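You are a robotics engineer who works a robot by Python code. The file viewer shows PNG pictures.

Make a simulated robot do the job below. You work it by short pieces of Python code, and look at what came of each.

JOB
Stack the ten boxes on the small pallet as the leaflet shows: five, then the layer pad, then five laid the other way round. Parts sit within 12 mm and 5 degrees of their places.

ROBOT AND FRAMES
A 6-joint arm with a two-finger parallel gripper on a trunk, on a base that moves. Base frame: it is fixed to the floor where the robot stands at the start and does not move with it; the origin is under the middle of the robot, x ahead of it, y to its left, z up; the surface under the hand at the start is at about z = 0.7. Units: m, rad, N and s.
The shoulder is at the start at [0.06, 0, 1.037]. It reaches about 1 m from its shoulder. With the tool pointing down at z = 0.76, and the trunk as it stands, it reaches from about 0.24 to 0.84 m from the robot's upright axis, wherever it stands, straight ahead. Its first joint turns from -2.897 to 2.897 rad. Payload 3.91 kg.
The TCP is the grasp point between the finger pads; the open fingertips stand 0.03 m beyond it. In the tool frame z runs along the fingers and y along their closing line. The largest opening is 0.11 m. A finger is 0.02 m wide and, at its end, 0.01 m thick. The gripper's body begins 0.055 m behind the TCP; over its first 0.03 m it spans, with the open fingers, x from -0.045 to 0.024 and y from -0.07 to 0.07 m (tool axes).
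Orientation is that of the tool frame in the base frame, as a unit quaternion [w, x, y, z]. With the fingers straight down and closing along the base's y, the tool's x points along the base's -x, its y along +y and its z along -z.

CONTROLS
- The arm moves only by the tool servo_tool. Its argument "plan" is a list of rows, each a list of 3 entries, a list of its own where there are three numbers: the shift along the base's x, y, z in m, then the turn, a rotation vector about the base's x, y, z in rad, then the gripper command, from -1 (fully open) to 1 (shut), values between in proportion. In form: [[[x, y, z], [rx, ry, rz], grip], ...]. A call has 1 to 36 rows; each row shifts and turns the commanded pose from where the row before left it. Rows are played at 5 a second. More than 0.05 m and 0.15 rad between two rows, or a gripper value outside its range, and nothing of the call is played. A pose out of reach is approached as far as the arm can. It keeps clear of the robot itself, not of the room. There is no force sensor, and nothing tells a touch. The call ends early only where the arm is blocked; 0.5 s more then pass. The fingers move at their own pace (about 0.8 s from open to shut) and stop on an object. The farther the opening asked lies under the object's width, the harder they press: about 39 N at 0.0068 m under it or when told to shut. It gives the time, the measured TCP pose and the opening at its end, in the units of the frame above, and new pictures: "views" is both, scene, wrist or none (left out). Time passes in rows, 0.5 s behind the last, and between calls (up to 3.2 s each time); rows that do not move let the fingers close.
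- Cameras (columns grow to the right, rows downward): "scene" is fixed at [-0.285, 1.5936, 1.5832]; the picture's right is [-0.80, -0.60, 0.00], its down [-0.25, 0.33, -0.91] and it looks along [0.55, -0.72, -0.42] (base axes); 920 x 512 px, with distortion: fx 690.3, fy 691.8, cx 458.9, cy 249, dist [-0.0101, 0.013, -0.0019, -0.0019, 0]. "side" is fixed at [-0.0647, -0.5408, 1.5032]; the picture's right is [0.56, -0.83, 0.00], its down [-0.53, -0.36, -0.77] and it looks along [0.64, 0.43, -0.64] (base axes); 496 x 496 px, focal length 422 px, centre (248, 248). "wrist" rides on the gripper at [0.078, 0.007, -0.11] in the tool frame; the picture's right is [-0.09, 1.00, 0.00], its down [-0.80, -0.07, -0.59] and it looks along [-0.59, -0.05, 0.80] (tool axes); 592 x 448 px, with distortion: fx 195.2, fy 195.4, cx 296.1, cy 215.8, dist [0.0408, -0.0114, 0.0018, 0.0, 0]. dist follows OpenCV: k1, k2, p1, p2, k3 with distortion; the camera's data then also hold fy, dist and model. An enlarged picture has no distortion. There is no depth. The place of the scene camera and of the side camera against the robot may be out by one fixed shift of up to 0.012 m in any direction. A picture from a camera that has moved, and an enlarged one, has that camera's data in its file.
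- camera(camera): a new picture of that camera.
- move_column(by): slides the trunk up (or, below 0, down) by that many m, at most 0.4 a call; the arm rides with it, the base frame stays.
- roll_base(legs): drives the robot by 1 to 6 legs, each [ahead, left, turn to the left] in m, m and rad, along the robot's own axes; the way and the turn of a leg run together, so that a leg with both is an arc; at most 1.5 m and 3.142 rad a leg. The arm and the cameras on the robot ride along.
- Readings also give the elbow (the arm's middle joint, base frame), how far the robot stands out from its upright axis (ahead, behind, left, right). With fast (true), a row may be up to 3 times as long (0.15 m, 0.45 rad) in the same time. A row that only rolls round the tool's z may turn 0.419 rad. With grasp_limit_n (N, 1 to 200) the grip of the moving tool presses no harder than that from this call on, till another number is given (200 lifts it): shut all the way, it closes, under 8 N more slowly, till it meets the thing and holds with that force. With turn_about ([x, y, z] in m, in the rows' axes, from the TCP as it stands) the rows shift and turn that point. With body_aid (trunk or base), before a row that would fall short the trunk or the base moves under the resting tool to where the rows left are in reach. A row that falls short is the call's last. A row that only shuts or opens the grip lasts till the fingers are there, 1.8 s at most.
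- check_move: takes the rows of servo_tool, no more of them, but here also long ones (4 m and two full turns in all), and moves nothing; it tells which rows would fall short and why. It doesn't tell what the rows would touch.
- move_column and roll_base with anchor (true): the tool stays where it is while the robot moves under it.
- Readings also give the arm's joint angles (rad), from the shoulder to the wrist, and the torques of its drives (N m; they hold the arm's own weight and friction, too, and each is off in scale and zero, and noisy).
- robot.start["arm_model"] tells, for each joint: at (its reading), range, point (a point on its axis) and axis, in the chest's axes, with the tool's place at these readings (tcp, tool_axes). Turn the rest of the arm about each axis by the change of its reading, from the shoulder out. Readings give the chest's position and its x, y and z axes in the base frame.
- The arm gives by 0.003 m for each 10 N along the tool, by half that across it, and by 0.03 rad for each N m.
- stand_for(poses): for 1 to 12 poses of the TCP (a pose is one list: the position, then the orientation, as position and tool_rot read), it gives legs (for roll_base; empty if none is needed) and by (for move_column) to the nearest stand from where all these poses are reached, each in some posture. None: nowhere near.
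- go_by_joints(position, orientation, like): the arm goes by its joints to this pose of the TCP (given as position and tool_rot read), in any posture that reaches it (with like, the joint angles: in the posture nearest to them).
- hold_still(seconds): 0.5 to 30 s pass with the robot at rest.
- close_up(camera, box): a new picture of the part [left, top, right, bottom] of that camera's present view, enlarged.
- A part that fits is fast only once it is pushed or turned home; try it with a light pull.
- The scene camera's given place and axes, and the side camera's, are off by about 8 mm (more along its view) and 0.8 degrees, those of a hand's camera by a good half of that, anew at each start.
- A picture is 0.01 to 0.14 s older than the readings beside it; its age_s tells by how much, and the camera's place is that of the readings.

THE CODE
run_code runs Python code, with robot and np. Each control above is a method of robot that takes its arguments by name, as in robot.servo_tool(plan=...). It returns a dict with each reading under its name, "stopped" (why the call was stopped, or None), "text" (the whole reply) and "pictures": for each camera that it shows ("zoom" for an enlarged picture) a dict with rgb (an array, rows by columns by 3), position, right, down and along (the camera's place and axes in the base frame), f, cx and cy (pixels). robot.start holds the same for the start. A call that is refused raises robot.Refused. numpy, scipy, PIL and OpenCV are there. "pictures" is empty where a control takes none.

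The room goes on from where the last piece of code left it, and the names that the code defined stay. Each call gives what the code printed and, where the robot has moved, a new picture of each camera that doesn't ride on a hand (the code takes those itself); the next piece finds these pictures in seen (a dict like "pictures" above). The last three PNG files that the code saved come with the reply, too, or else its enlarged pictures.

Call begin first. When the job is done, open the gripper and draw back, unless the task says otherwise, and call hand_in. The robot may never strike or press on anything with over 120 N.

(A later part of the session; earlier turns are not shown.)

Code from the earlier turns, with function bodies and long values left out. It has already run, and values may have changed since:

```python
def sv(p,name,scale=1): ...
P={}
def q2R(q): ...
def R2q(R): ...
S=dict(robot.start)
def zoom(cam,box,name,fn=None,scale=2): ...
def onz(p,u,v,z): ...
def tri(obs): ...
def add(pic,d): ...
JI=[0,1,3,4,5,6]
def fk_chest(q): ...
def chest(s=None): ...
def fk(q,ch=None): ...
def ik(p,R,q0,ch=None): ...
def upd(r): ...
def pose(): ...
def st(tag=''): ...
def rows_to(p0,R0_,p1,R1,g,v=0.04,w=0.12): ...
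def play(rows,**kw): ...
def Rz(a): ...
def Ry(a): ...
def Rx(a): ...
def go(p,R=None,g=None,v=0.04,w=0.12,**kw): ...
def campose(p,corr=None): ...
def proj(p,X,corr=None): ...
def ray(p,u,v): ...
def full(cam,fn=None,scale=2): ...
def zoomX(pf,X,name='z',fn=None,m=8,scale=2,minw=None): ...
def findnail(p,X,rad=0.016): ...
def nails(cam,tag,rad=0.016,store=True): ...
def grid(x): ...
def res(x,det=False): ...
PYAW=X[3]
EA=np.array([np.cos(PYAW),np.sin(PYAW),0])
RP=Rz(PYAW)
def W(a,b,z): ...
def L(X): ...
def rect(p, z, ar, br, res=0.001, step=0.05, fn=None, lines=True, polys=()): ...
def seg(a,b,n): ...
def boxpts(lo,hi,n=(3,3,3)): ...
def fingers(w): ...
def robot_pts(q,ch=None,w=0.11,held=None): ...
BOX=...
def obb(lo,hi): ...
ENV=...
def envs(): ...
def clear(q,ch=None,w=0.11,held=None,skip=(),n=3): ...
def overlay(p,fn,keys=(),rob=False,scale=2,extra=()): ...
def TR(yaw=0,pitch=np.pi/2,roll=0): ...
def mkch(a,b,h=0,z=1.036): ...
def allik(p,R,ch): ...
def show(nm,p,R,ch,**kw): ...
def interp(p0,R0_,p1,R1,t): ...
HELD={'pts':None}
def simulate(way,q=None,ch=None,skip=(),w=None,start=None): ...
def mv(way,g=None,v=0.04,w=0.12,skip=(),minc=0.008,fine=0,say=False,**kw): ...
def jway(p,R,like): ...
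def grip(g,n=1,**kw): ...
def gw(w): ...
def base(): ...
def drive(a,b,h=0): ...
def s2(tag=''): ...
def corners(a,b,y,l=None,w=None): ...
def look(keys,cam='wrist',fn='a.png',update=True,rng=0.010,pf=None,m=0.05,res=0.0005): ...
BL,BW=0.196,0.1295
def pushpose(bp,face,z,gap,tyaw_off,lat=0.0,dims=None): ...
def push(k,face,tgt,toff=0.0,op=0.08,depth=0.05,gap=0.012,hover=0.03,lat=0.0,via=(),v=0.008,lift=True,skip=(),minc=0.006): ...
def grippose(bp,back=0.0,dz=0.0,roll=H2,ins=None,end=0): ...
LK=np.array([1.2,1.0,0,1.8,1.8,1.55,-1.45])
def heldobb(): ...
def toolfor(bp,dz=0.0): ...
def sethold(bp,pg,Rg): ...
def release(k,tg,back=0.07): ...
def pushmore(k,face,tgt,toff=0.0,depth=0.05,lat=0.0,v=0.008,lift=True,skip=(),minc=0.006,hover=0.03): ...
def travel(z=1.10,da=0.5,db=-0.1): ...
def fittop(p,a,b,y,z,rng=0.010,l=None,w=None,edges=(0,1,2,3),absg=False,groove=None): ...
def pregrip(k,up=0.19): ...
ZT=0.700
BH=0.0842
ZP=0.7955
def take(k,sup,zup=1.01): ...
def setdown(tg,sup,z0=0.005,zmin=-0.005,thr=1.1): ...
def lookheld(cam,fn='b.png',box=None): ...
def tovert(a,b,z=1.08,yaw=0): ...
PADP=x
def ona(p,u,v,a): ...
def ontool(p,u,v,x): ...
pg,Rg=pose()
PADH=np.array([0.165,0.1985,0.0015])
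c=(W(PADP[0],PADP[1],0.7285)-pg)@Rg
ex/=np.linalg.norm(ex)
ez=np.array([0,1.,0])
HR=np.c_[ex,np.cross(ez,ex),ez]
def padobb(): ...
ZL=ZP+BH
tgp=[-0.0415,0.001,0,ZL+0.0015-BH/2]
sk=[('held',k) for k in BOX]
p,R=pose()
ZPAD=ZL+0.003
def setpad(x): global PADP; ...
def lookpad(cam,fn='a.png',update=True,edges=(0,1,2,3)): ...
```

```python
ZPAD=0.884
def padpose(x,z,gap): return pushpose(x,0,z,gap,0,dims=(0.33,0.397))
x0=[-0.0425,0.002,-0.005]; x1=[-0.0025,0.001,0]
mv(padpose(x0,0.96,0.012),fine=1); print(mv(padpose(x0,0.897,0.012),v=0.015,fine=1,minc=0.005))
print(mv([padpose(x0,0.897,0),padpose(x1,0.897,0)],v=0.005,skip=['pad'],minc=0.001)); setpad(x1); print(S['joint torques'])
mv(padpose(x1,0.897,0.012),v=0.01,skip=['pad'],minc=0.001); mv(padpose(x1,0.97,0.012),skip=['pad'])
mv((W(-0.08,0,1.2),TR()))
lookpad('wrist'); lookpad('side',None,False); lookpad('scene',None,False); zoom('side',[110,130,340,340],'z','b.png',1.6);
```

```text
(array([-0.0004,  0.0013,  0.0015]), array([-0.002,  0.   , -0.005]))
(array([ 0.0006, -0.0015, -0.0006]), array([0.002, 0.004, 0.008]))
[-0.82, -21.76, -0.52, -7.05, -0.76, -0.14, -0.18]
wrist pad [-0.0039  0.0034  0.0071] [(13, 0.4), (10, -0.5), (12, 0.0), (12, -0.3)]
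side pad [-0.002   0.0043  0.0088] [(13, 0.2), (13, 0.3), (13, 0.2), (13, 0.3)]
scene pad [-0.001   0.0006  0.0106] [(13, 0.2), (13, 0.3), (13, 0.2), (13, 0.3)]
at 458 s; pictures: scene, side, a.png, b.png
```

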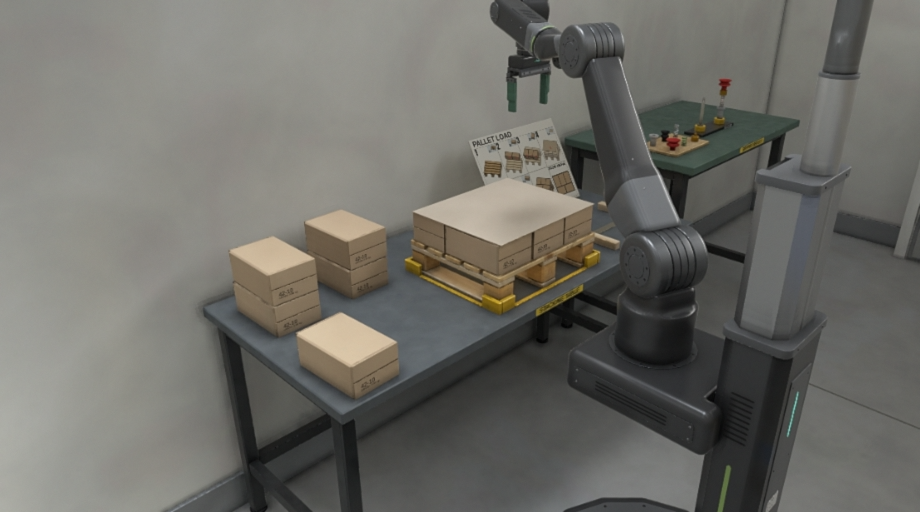

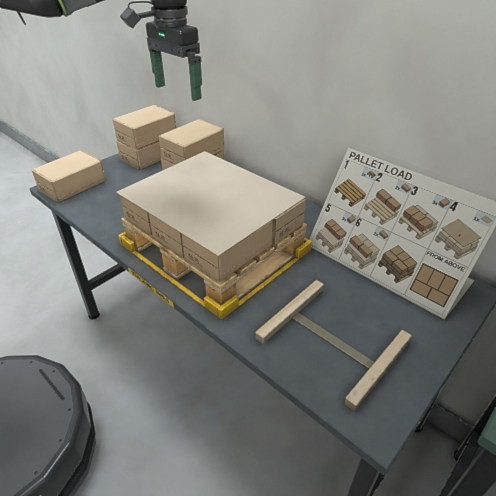

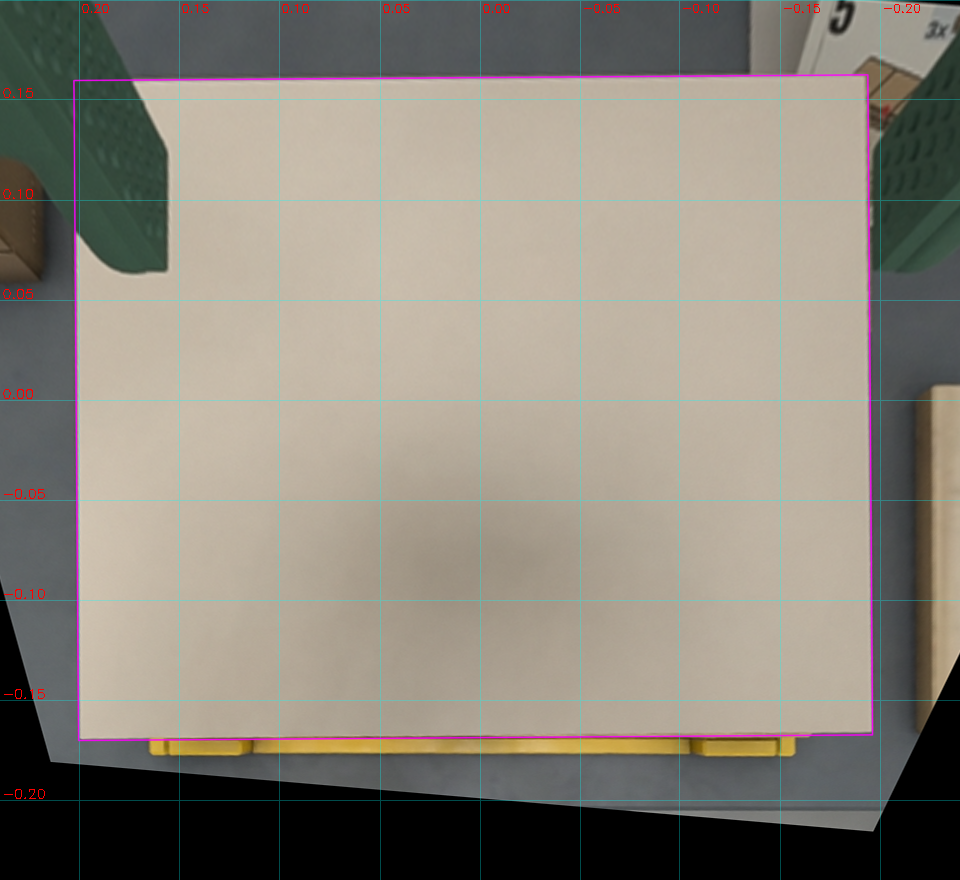

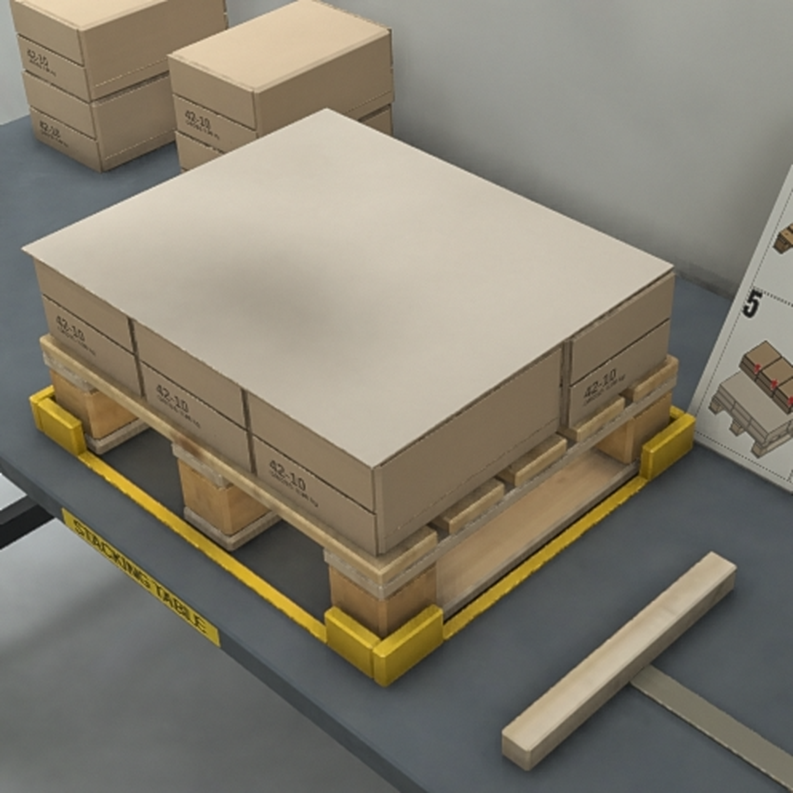

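```python
setpad([-0.003,0.003,0.008])
travel(1.14); drive(-0.70,0.90,0)
mv((W(-0.10,0.627,1.00),TR())); look(['Cb'],'wrist',None)
push('Cb',2,[-0.189,BOX['Cb'][1]-0.002,0.01])
mv((W(-0.17,0.625,1.00),TR()),g=-1); look(['Cb'],'wrist','a.png')
pregrip('Cb',0.25)
```

```text
base [-0.6973  0.8799 -0.0192] odo [0.1499, 1.0618, -0.179]
wrist Cb [-0.1068  0.6248  0.0555] deg 3.2 d [ 0.0002 -0.0022  0.0295] [(13, 0.2), (13, 0.1), (13, 0.2), (13, 0.1)]
down (array([-0.0013, -0.001 ,  0.0023]), array([-0.006,  0.004, -0.005])) 0.0803
pushed (array([0.0012, 0.0009, 0.0018]), array([-0.002, -0.002,  0.004]))
wrist Cb [-0.1879  0.624   0.0188] deg 1.1 d [0.0011 0.0011 0.0088] [(13, -0.2), (10, -0.2), (13, -0.2), (13, -0.1)]
(array([-0.0027, -0.0027, -0.0004]), array([0.001, 0.001, 0.001]))
(array([ 0.0003, -0.0002,  0.001 ]), array([0.003, 0.001, 0.003]))
 t 484.0 L [-0.3425  0.6208  0.7431] z [ 0.9998  0.0213 -0.0012] y [ 0.0013 -0.0029  1.    ] w 0.1103 q [ 1.281  1.564  1.684  1.817  1.595 -1.676]
at 484 s; pictures: scene, side, a.png, b.png
```

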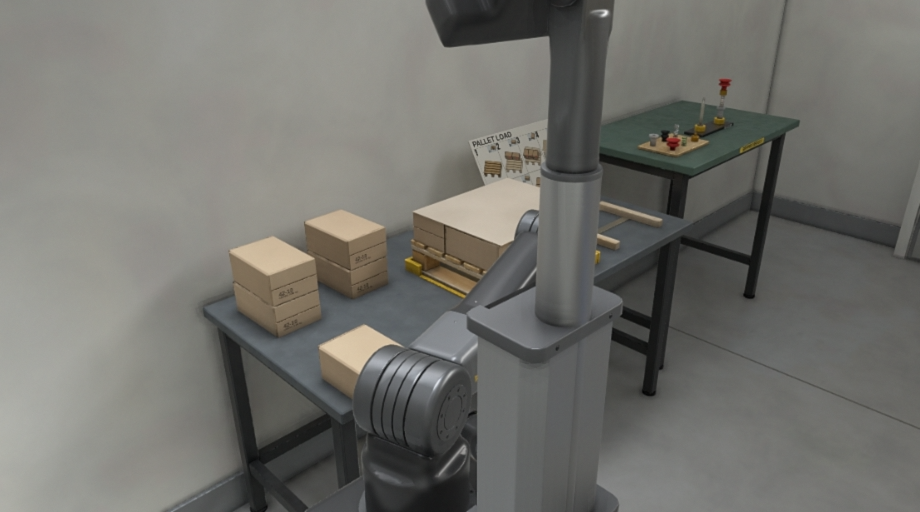

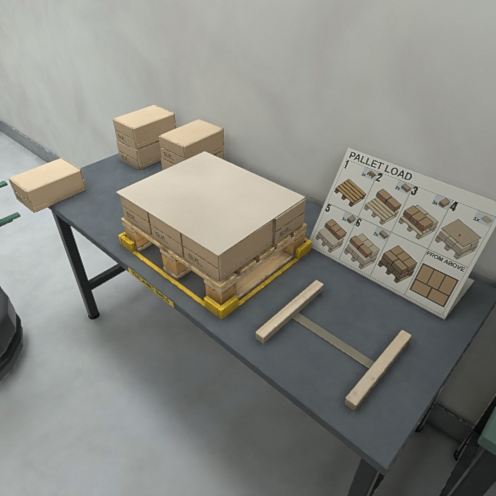

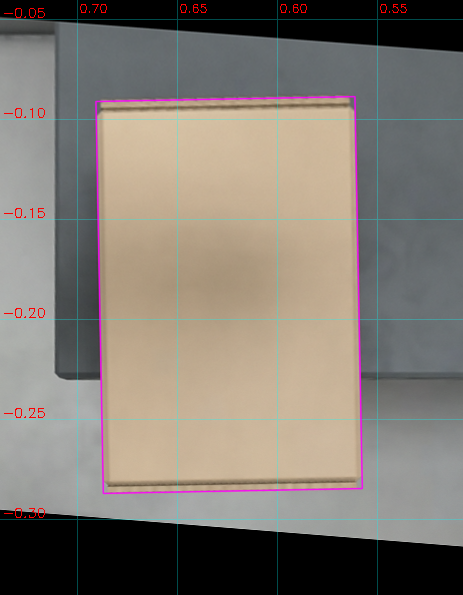

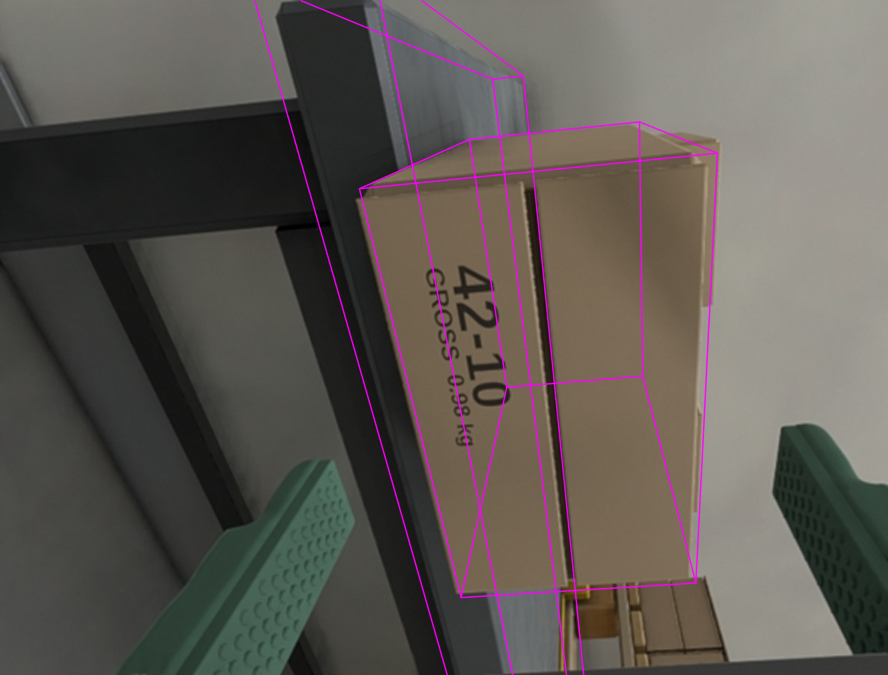

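```python
take('Cb',['table'],1.07)
drive(-0.68,0.14,0)
tg=[-0.1265,-0.134,0,ZPAD]
print(mv([toolfor(tg,0.07),toolfor(tg,0.02)],v=0.02,w=0.08,fine=2,say=True)); s2()
d=lookheld('side','b.png'); assert abs(d[1])<0.005
setdown(tg,['pad','L4','L3'],z0=0.006,zmin=-0.006); release('U1',tg)
tovert(-0.12,-0.12,1.16)
look(['U1'],'wrist','a.png',rng=0.007); lookpad('scene',None,False)
```

```text
(array([ 0.0003, -0.0005,  0.0008]), array([0.003, 0.001, 0.003]))
w 0.0835
w 0.0836 [-0.84, -25.38, -0.93, 1.03, -0.24, 3.83, -0.15]
 t 492.0 L [-0.2668  0.621   1.0691] z [0.9998 0.0202 0.004 ] y [-0.004  -0.0004  1.    ] w 0.0836 q [ 1.068  0.565  1.957  1.962  1.314 -1.005]
base [-0.6798  0.1226 -0.0191] odo [0.0474, 0.3071, -0.175]
{'q': array([ 0.969 ,  0.966 ,  0.    ,  1.8756,  2.1292,  1.4083, -1.3183]), 'err': np.float64(0.0), 'jump': np.float64(0.08), 'lim': np.float64(0.6), 'cl': [(('finger', 'pad'), 0.014), (('finger', 'L4'), 0.0184), (('held', 'pad'), 0.0213)]}
(array([ 0.001 , -0.0004,  0.    ]), array([ 0.004, -0.002,  0.003]))
 t 498.3 L [-0.2037 -0.1353  0.9461] z [1.     0.0063 0.0017] y [-0.0017 -0.0042  1.    ] w 0.0836 q [ 0.969  0.97   1.874  2.129  1.412 -1.319]
side held [-0.1249 -0.1378 -0.0007] d [ 0.0005 -0.0037 -0.0034] [(9, -0.3), (0, 0.0), (0, -5.3), (13, 0.0)]
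(array([ 0.0012,  0.0011, -0.0011]), array([0.   , 0.002, 0.003]))
setdown [(0.0014, 0.06), (0.0, 0.05), (-0.0009, 1.48)]
wrist U1 [-0.1279 -0.1332  0.0006] deg 0.0 d [-0.0014  0.0008  0.0006] [(13, 0.4), (9, 0.2), (13, 0.4), (13, 0.0)]
scene pad [-0.0009  0.0007  0.0108] [(9, 0.3), (13, 0.0), (13, 0.3), (4, 0.3)]
at 511 s; pictures: scene, side, b.png, a.png
```

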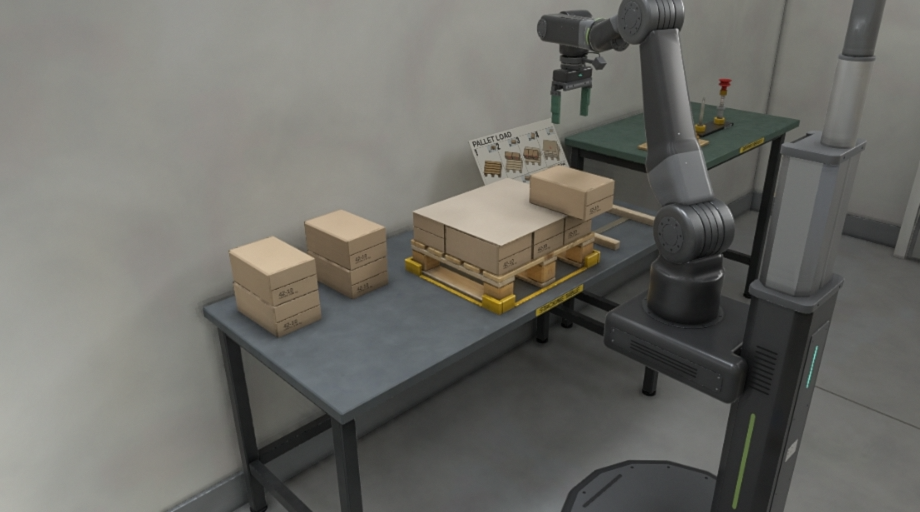

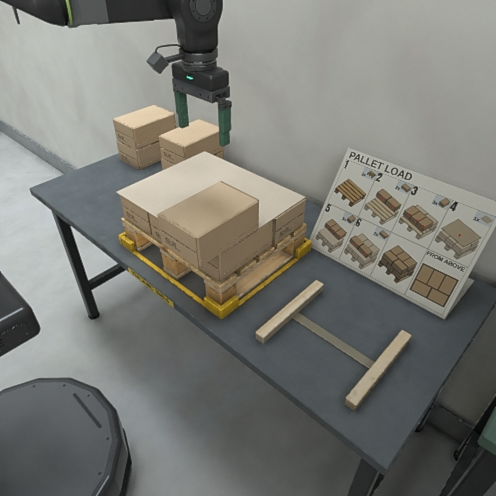

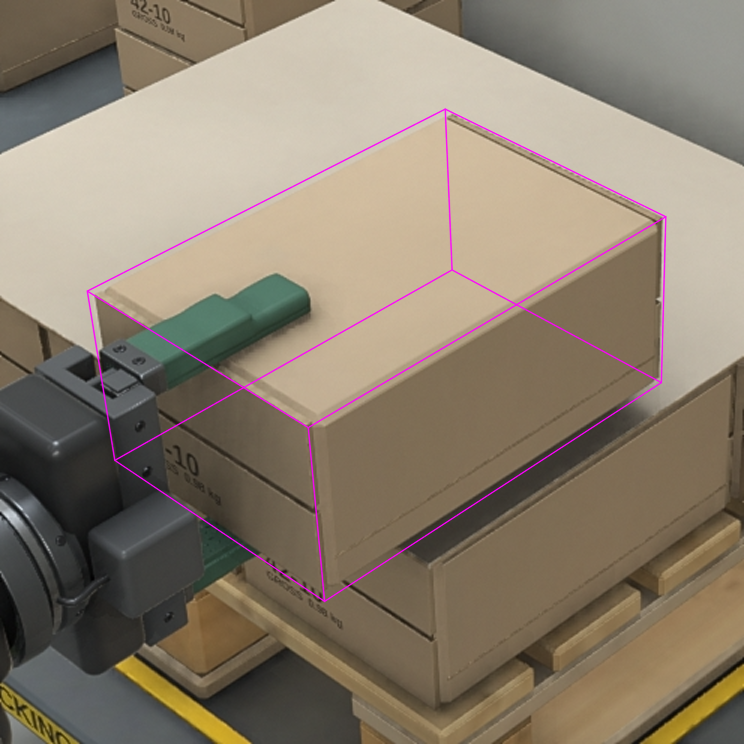

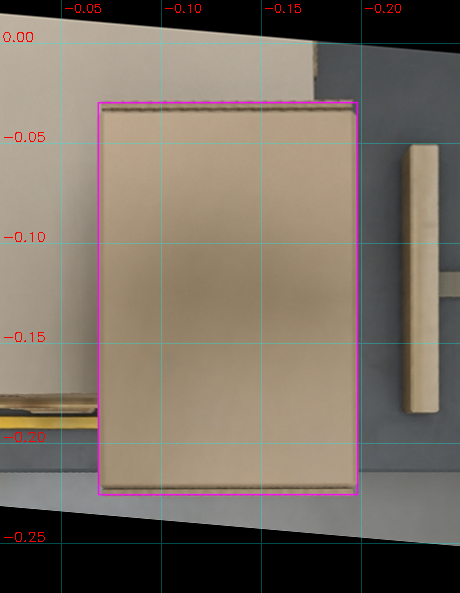

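```python
travel(1.16); drive(-0.52,0.42,0)
mv((W(0.16,0.47,1.05),TR(0,1.3)),fine=1); s2()
look(['Dt','Et'],'wrist','a.png')
full('wrist','b.png'); zoom('scene',[100,290,400,512],'z','c.png',1.3);
```

```text
base [-0.5154  0.4237 -0.0192] odo [0.2546, 0.5821, -0.178]
 t 518.7 L [0.1612 0.4705 1.0514] z [ 0.2685 -0.0027 -0.9633] y [ 0.0015  1.     -0.0024] w 0.1099 q [-0.22   0.674  1.208 -0.068  0.993  0.232]
wrist Dt [0.2514 0.3669 0.0382] deg 2.2 d [ 0.0036 -0.0033  0.0021] [(13, 0.7), (13, 0.3), (13, 0.7), (10, 0.4)]
wrist Et [0.2221 0.6074 0.001 ] deg 0.1 d [ 0.0031 -0.0031 -0.0021] [(13, 0.3), (13, 0.1), (9, 0.7), (13, 0.0)]
at 519 s; pictures: scene, side, a.png, b.png, c.png
```

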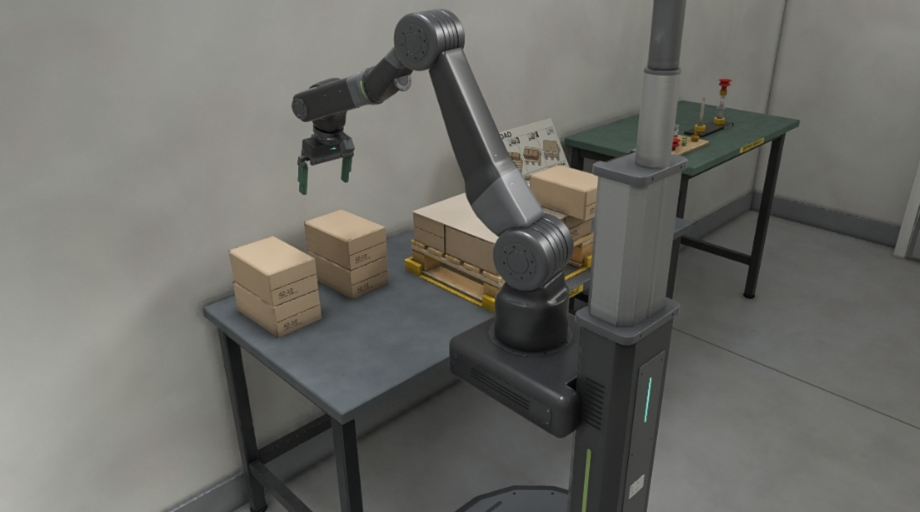

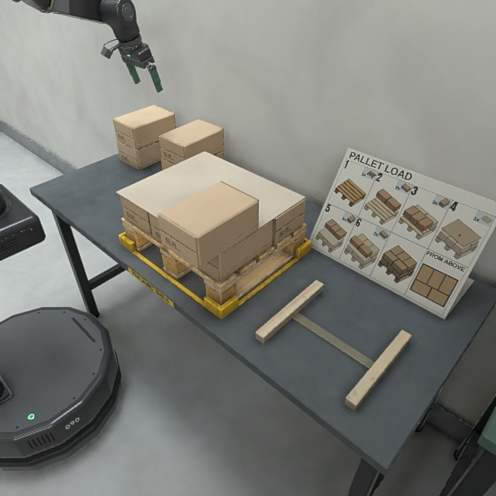

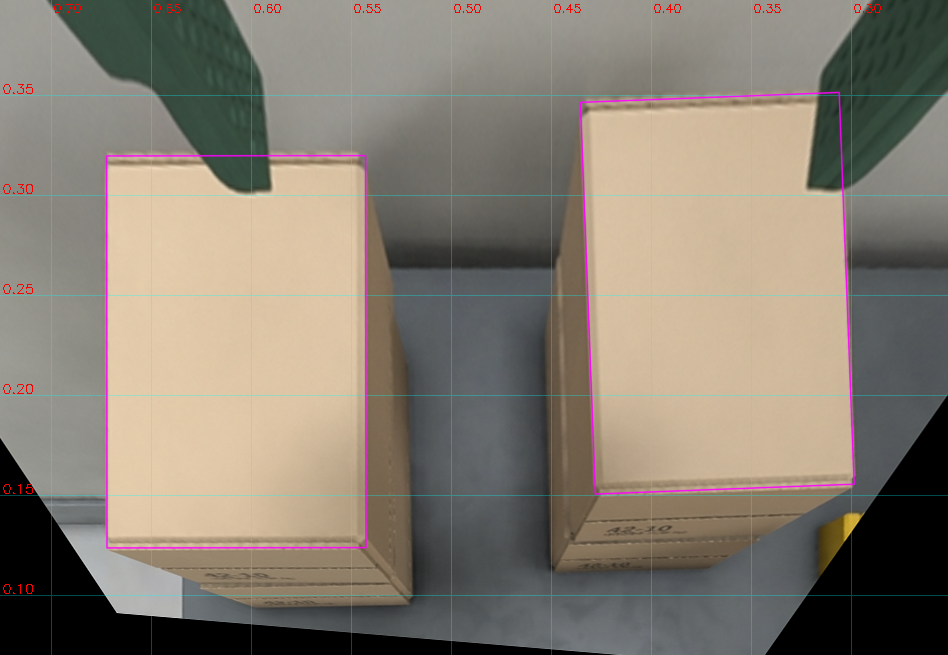

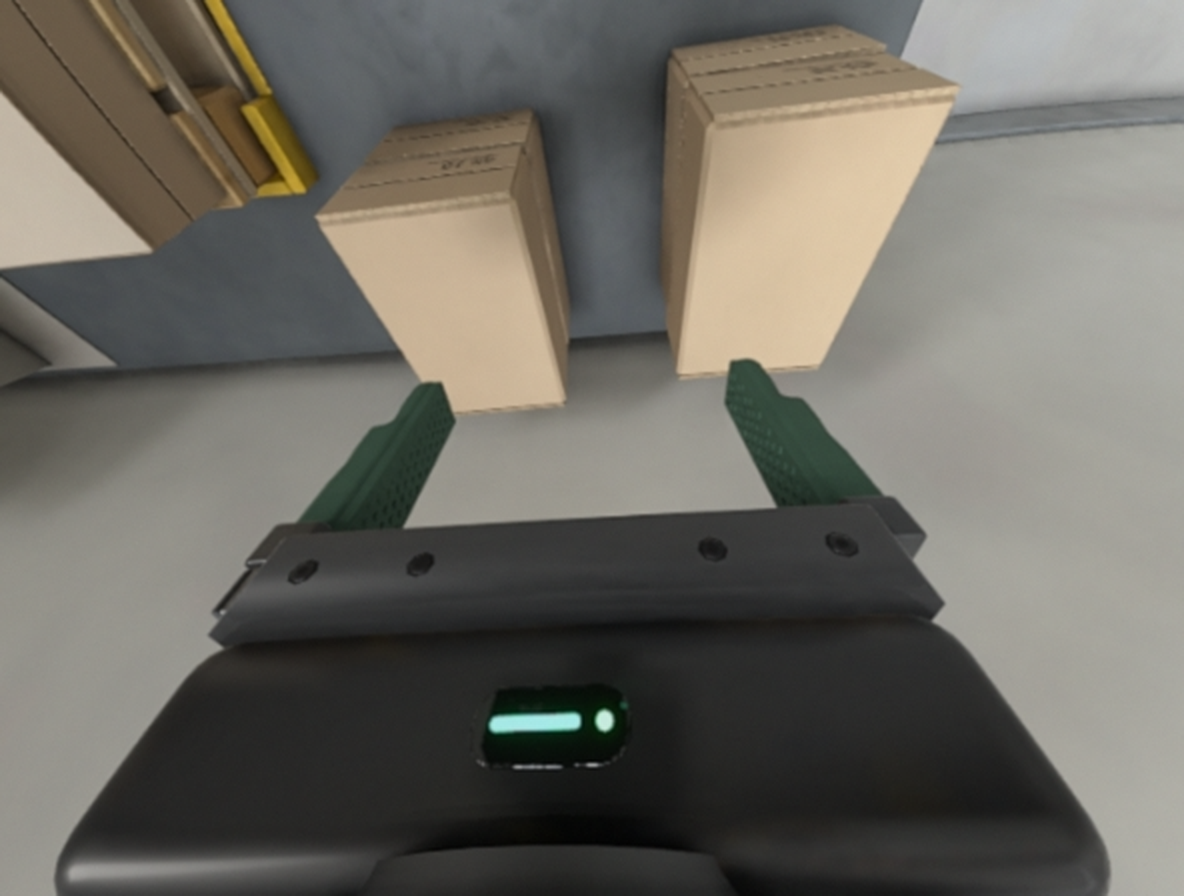

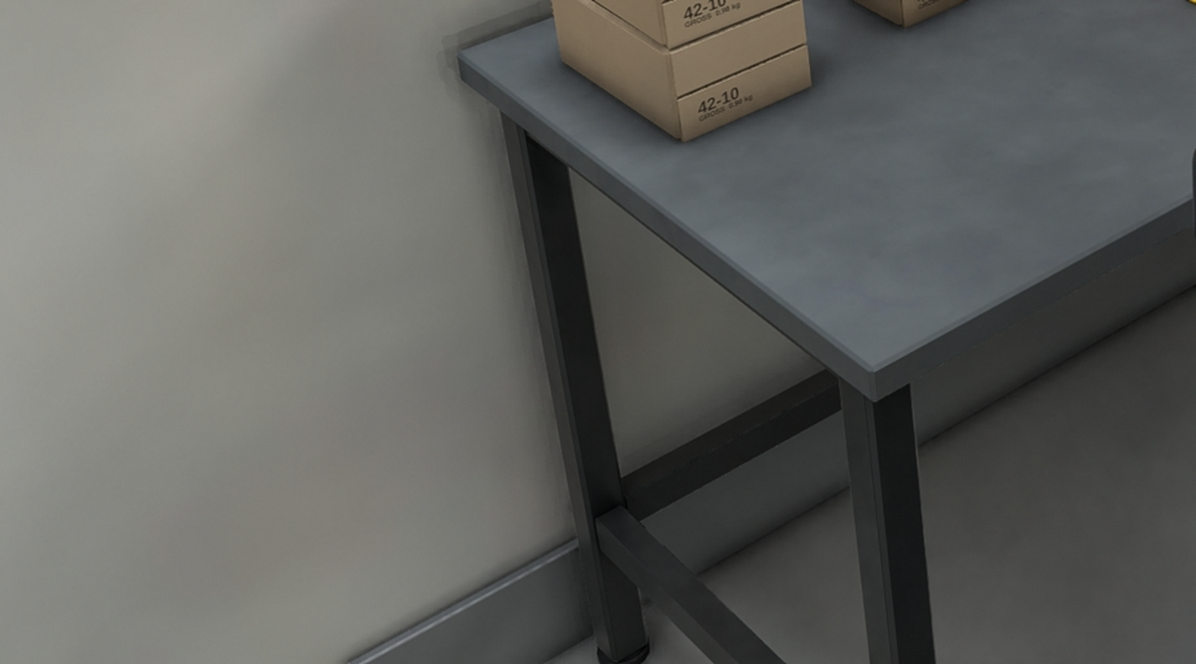

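```python
p=P['z']; p['scale']=1.3
print('skirt',L(onz(p,780,527,0)),L(onz(p,1100,343,0)),'table back',L(onz(p,500,37,0.7)))
def tiltpose(bp,gap,dz=0.0,pitch=1.25,s=0.003):
    a,b,y,z=bp; R=TR(y,pitch); n=Rz(PYAW+y)[:,0]
    E=W(a,b,z+BH-0.002+dz)+n*(BL/2+gap)
    return E-0.010*R[:,0]-s*R[:,2],R
for k in('Dt','Et'):
    bp=BOX[k]; tgt=[bp[0]-0.064,bp[1],bp[2],bp[3]]
    print(k,simulate([tiltpose(bp,0.010,0.07),tiltpose(bp,0.010),tiltpose(tgt,0)],w=0.08,skip=[('finger',k)]))
```

```text
skirt [0.3993 0.4774 0.    ] [0.3956 0.0149 0.    ] table back [0.3935 0.6915 0.7   ]
Dt {'q': array([-0.0351,  1.1551,  0.    ,  0.8208,  0.0102,  0.8444, -0.0278]), 'err': np.float64(0.0), 'jump': np.float64(0.18), 'lim': np.float64(0.28), 'cl': [(('body', 'wall'), 0.0142), (('finger', 'wall'), 0.0213), (('flange', 'wall'), 0.033)]}
Et {'q': array([-0.3883,  1.1455,  0.    ,  0.8729, -0.1541,  0.8278,  0.4557]), 'err': np.float64(0.0), 'jump': np.float64(0.17), 'lim': np.float64(0.36), 'cl': [(('body', 'wall'), 0.0459), (('body', 'Et'), 0.0486), (('finger', 'wall'), 0.0524)]}
at 519 s; pictures: none, as the robot has not moved
```

```python
ENV['wall']=obb([0.405,-3,0],[0.6,3,3]); ENV['table']=obb([-0.227,-0.69,0.665],[0.395,0.735,ZT])
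def tpull(k,tgt,pitch=1.15,via=()):
    bp=list(BOX[k]); tg_=list(tgt)+[bp[3]]; sk=[('finger',k)]
    mv([tiltpose(bp,0.0,0.10,pitch),tiltpose(bp,0.008,0.05,pitch)],g=gw(0.08),v=0.025,fine=2,minc=0.012)
    print('down',mv(tiltpose(bp,0.008,0,pitch),v=0.01,fine=1,skip=sk,minc=0.012))
    print('pulled',mv([tiltpose(bp,0,0,pitch)]+[tiltpose(list(x)+[bp[3]],0,0,pitch) for x in via]+[tiltpose(tg_,0,0,pitch)],v=0.008,w=0.03,skip=[k],minc=0.012)); BOX[k]=tg_
    mv(tiltpose(tg_,0.012,0,pitch),v=0.01,skip=sk); mv(tiltpose(tg_,0.005,0.09,pitch),v=0.02,skip=sk)
BOX['Dt'][:3]=[0.250,0.3675,0.037]; BOX['Et'][:3]=[0.221,0.608,0.002]
tpull('Dt',[0.250-0.064,0.366,0.03])
mv((W(0.16,0.37,1.05),TR(0,1.45)),g=-1); look(['Dt'],'wrist','a.png'); zoom('scene',[215,190,435,345],'z','b.png',1.2);
```

```text
down (array([-0.0012,  0.0003,  0.0013]), array([ 0.004,  0.003, -0.003]))
pulled (array([ 0.0001, -0.0016,  0.0028]), array([-0.002, -0.007,  0.003]))
wrist Dt [0.1864 0.3636 0.0384] deg 2.2 d [ 0.0004 -0.0024  0.0084] [(13, 0.1), (13, 0.2), (13, 0.1), (13, 0.2)]
at 532 s; pictures: scene, side, a.png, b.png
```

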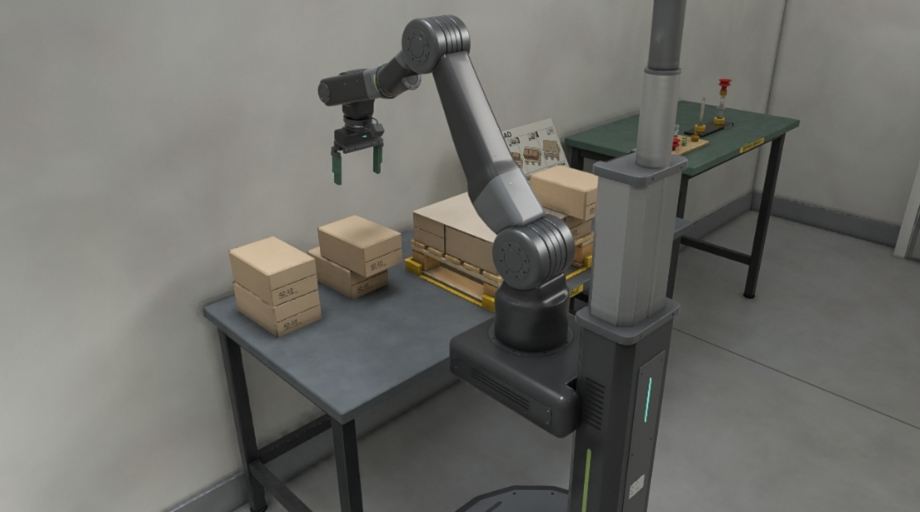

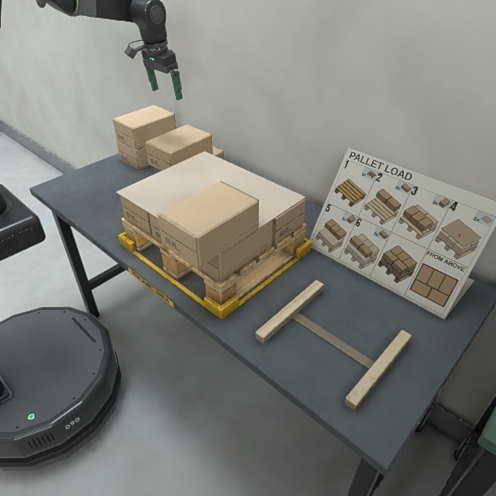

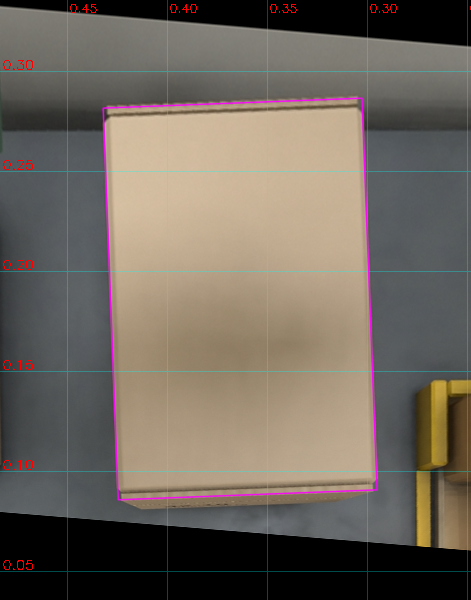

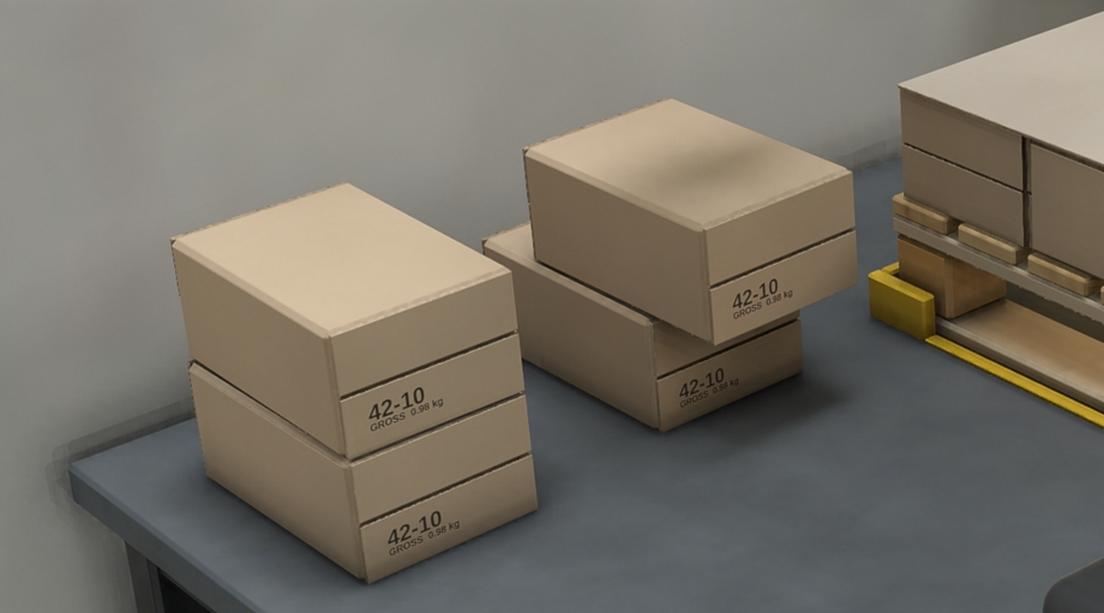

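```python
p=P['z']; p['scale']=1.2
print('Db front',L(onz(p,661,431,0.70)),L(onz(p,802,371,0.70)),'Eb front',L(onz(p,368,583,0.70)),L(onz(p,538,508,0.70)))
tpull('Et',[0.221-0.064,0.608,0.0])
mv((W(0.14,0.60,1.05),TR(0,1.45)),g=-1); look(['Et'],'wrist','a.png')
for k,bs in(('Dt',[(-0.56,0.62),(-0.6,0.75)]),('Et',[(-0.56,0.9),(-0.6,0.95)])):
    for b in bs:
        print(k,b)
        for back in(0,0.075):
            q,e=ik(*grippose(BOX[k],back),LK,mkch(*b)); print('  ',q[JI].round(2),round(e,4),clear(q,mkch(*b),skip=[('finger',k),('finger',k[0]+'b')]))
```

```text
Db front [0.1526 0.4271 0.7   ] [0.1532 0.3051 0.7   ] Eb front [0.1233 0.6684 0.7   ] [0.1254 0.5437 0.7   ]
down (array([-0.0009, -0.0011, -0.0009]), array([ 0.003,  0.005, -0.001]))
pulled (array([ 0.0013, -0.0005,  0.0035]), array([-0.   , -0.014,  0.001]))
wrist Et [0.1549 0.6059 0.0002] deg 0.0 d [-0.0021 -0.0021  0.0002] [(13, -0.8), (13, -0.4), (13, -0.8), (13, -0.4)]
Dt (-0.56, 0.62)
   [ 0.68  1.32  1.35  2.36  1.23 -1.25] 0.0 [(('body', 'Dt'), 0.037), (('fore', 'L5'), 0.0416), (('fore', 'pad'), 0.0439)]
   [ 0.79  1.3   1.51  2.29  1.35 -1.33] 0.0 [(('fore', 'L5'), 0.0372), (('fore', 'pad'), 0.0414), (('fore', 'pallet'), 0.049)]
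Dt (-0.6, 0.75)
   [ 0.79  1.41  0.96  2.15  1.08 -0.94] 0.0 [(('body', 'Dt'), 0.037), (('fore', 'pad'), 0.0513), (('fore', 'L5'), 0.0522)]
   [ 0.89  1.36  1.14  2.11  1.2  -1.02] 0.0 [(('fore', 'pad'), 0.0464), (('fore', 'L5'), 0.0465), (('finger', 'table'), 0.0553)]
Et (-0.56, 0.9)
   [ 0.77  1.32  1.38  2.32  1.25 -1.25] 0.0 [(('body', 'Et'), 0.037), (('flange', 'Et'), 0.055), (('finger', 'table'), 0.0553)]
   [ 0.88  1.3   1.53  2.24  1.37 -1.33] 0.0 [(('finger', 'table'), 0.0553), (('body', 'table'), 0.0563), (('wrist', 'table'), 0.0683)]
Et (-0.6, 0.95)
   [ 0.78  1.35  1.18  2.27  1.15 -1.11] 0.0 [(('body', 'Et'), 0.037), (('flange', 'Et'), 0.055), (('finger', 'table'), 0.0553)]
   [ 0.88  1.32  1.34  2.2   1.27 -1.19] 0.0 [(('finger', 'table'), 0.0553), (('body', 'table'), 0.0563), (('wrist', 'table'), 0.0668)]
at 545 s; pictures: scene, side, a.png
```

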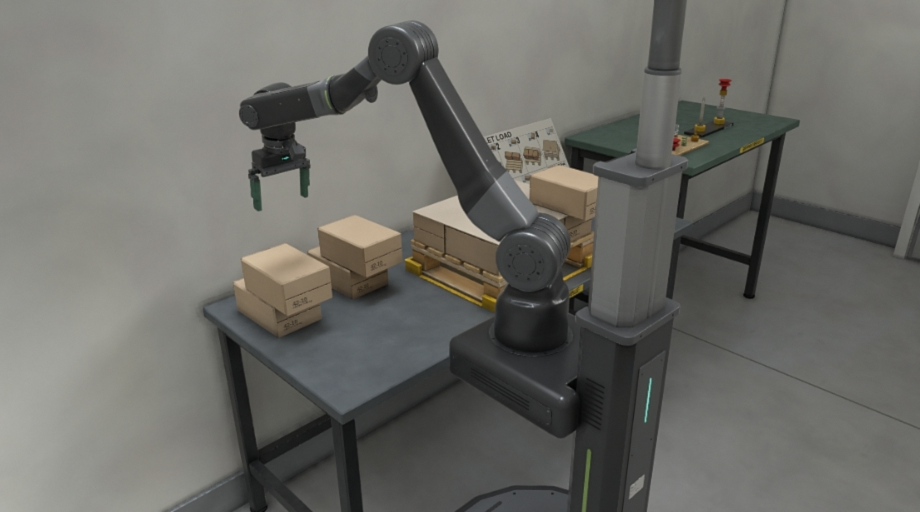

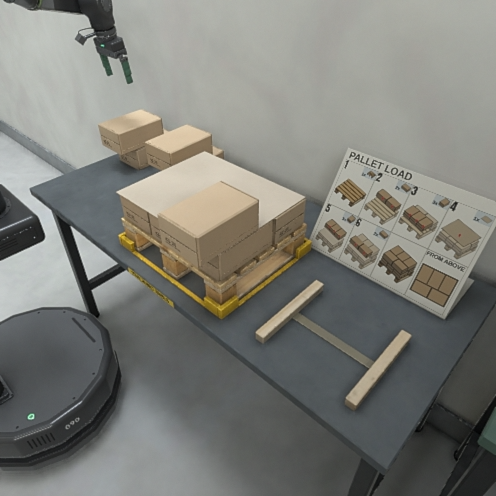

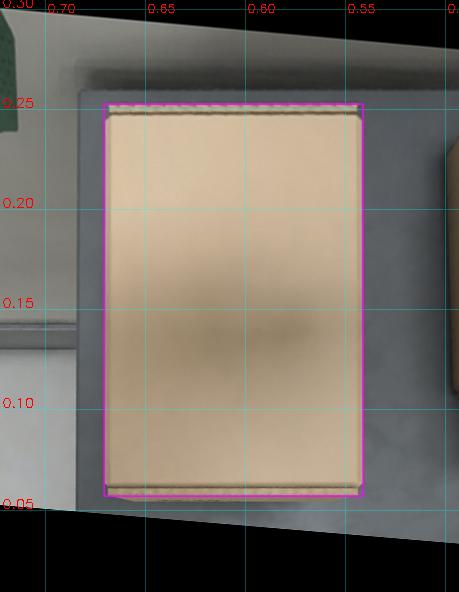

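```python
BOX['Db'][:3]=[0.2505,0.367,0.005]; BOX['Eb'][:3]=[0.222,0.608,0.016]
mv((W(0.0,0.3,1.14),TR()),v=0.045,w=0.14); drive(-0.58,0.68,0)
pregrip('Dt',0.26)
```

```text
base [-0.5795  0.6873 -0.0163] odo [0.2354, 0.848, -0.176]
(array([ 0.0001,  0.0011, -0.0033]), array([ 0.002, -0.006, -0.   ]))
(array([ 0.0012, -0.0025, -0.0003]), array([-0.002,  0.002,  0.008]))
 t 558.0 L [0.0327 0.3551 0.826 ] z [ 0.9989  0.0463 -0.0019] y [0.0018 0.0022 1.    ] w 0.1102 q [ 0.834  1.312  1.332  2.183  1.267 -1.175]
at 558 s; pictures: scene, side, b.png
```

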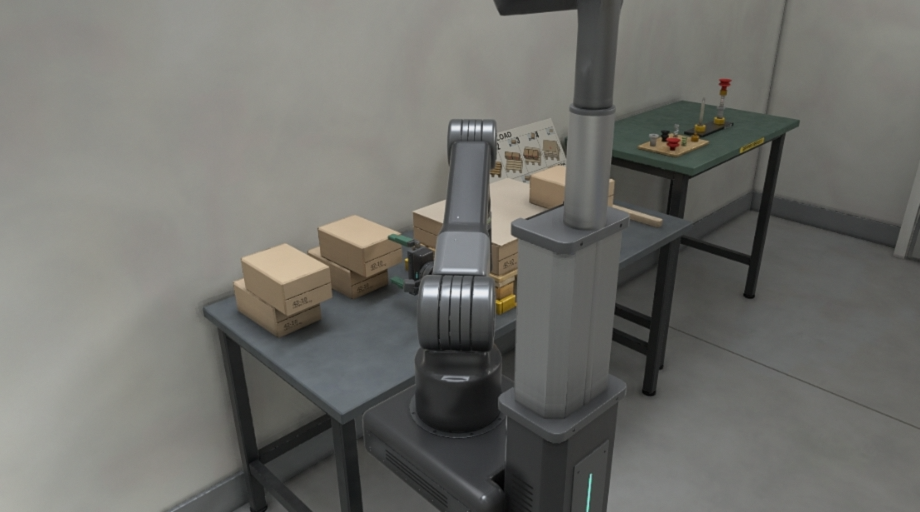

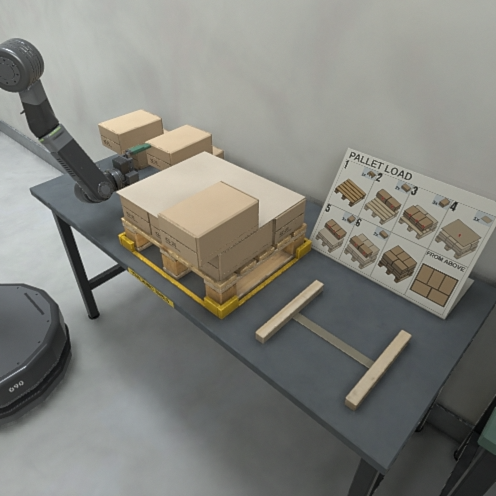

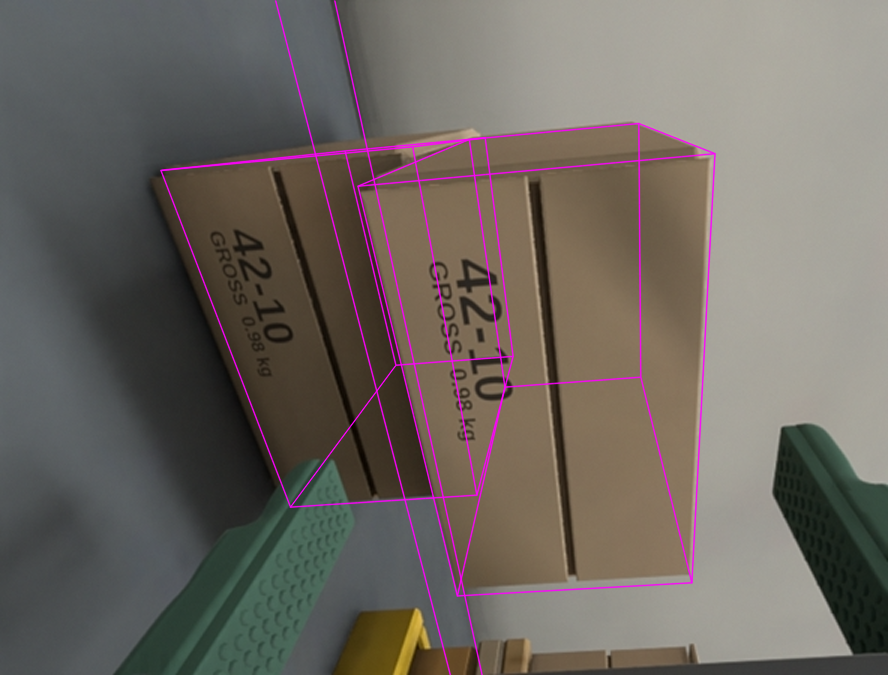

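```python
take('Dt',['Db'],1.08)
print(mv(toolfor([-0.05,0.41,0,1.035]),v=0.03,w=0.08,minc=0.02))
drive(-0.68,0.28,0)
tg=[-0.1275,0.004,0,ZPAD]
print(mv(toolfor([tg[0],tg[1]+0.004,0,ZPAD],0.11),v=0.02,w=0.08,fine=2,say=True)); s2()
d=lookheld('side','b.png'); assert abs(d[1])<0.005
print(mv(toolfor([tg[0],tg[1]+0.004,0,ZPAD],0.015),v=0.012,fine=1,minc=0.005))
setdown(tg,['pad','L4','L3','L5'],z0=0.005,zmin=-0.005); release('U2',tg)
tovert(-0.12,0.0,1.16)
look(['U2'],'wrist','a.png',rng=0.007); lookpad('scene',None,False)
```

```text
(array([ 0.0009, -0.001 ,  0.0035]), array([-0.005, -0.001,  0.007]))
w 0.0833
w 0.0833 [-1.5, -33.5, -0.71, -7.94, 2.0, 3.42, -0.16]
 t 566.1 L [0.1071 0.3593 1.08  ] z [ 0.9991  0.0414 -0.0008] y [0.0007 0.0031 1.    ] w 0.0833 q [ 0.712  0.838  1.285  2.066  0.913 -0.73 ]
(array([-0.0013,  0.0005, -0.0047]), array([0.005, 0.001, 0.004]))
base [-0.6776  0.2755 -0.0162] odo [0.073, 0.4545, -0.171]
{'q': array([ 0.9891,  0.6955,  0.    ,  1.8868,  2.0617,  1.284 , -1.0845]), 'err': np.float64(0.0), 'jump': np.float64(0.07), 'lim': np.float64(0.72), 'cl': [(('held', 'U1'), 0.0283), (('body', 'U1'), 0.0473), (('finger', 'U1'), 0.0656)]}
(array([-0.0009, -0.0021,  0.0003]), array([-0.005,  0.003,  0.004]))
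 t 573.3 L [-0.2079  0.0052  1.0364] z [ 1.      0.0073 -0.0026] y [0.0026 0.0052 1.    ] w 0.0833 q [ 0.993  0.693  1.885  2.054  1.285 -1.084]
side held [-0.1311  0.0053  0.0024] d [-0.0027 -0.001  -0.0019] [(0, -6.1), (11, 1.5), (13, -0.1), (13, 1.3)]
(array([-0.0001,  0.0002,  0.0006]), array([-0.005, -0.003, -0.004]))
(array([-0.    ,  0.0001,  0.0004]), array([ 0.002, -0.   , -0.001]))
setdown [(0.0046, 0.1), (0.001, 0.14), (0.0008, 0.21), (0.0, 1.75)]
wrist U2 [-0.1276  0.0055  0.0032] deg 0.2 d [-0.0001  0.0015  0.0032] [(13, -0.2), (3, -2.9), (13, -0.2), (12, -0.3)]
scene pad [-0.0008  0.0008  0.0114] [(5, 0.4), (13, 0.0), (13, 0.1), (1, -3.6)]
at 589 s; pictures: scene, side, b.png, a.png
```

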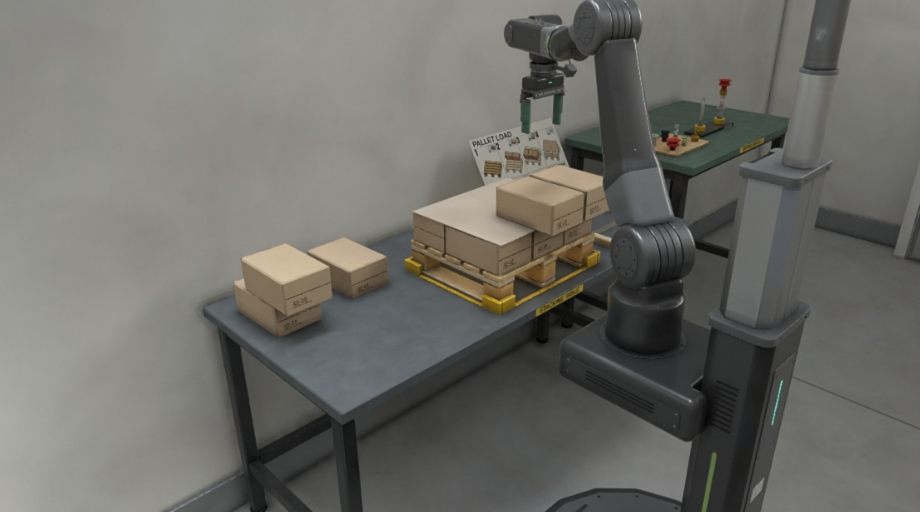

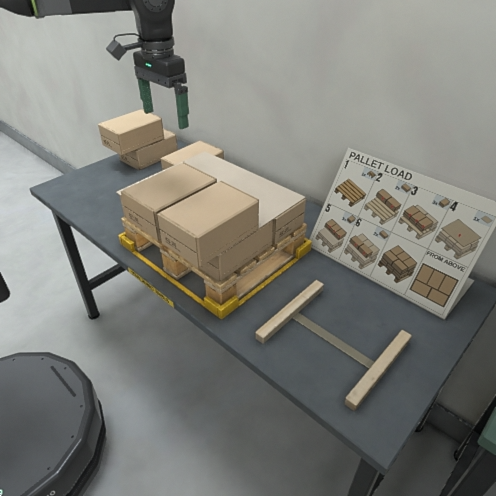

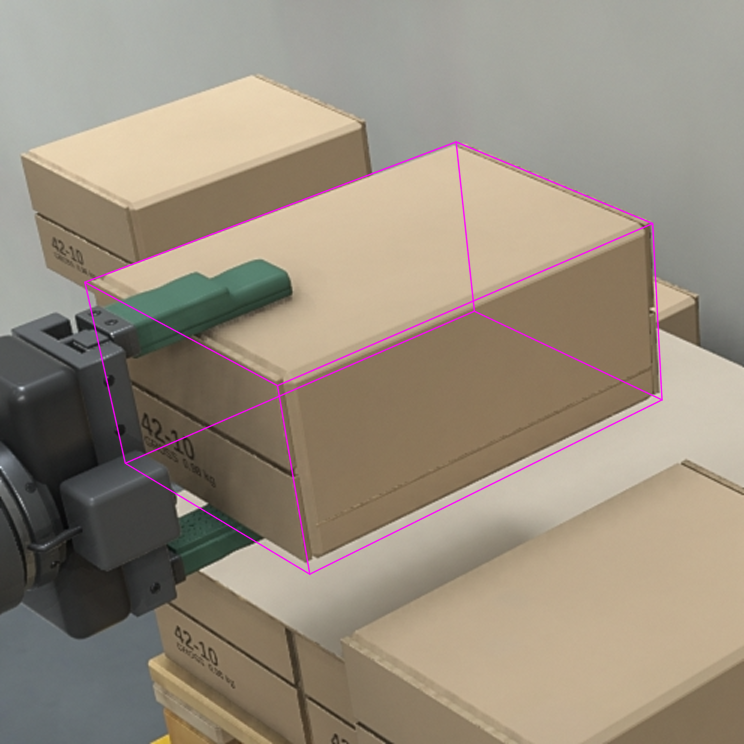

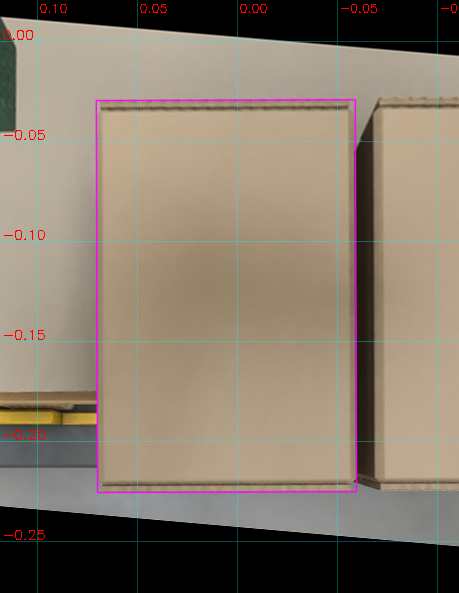

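```python
push('U2',0,[-0.118,0.005,0],op=0.075,lift=False); lookpad('scene',None,False,(1,2))
zoom('scene',[400,170,560,260],'z','b.png',1.3);
pushmore('U2',0,[-0.10,0.005,0],lift=False); lookpad('scene',None,False,(1,2)); print(S['joint torques'])
zoom('scene',[400,170,560,260],'z','c.png',1.3);
```

```text
down (array([-0.0016, -0.0005, -0.001 ]), array([ 0.   ,  0.002, -0.005])) 0.0751
pushed (array([-0.0012,  0.0006, -0.0002]), array([-0.006,  0.   ,  0.002]))
scene pad [-0.0008  0.0009  0.0104] [(0, 0.0), (13, 0.0), (13, 0.0), (0, 0.0)]
pushed (array([-0.0013, -0.0006,  0.0012]), array([-0.   , -0.006,  0.006]))
scene pad [-0.0007  0.0009  0.0103] [(0, 0.0), (13, -0.0), (10, 0.0), (0, 0.0)]
[-2.58, -18.82, -0.7, -8.51, -0.65, -0.77, -0.11]
at 597 s; pictures: scene, side, b.png, c.png
```

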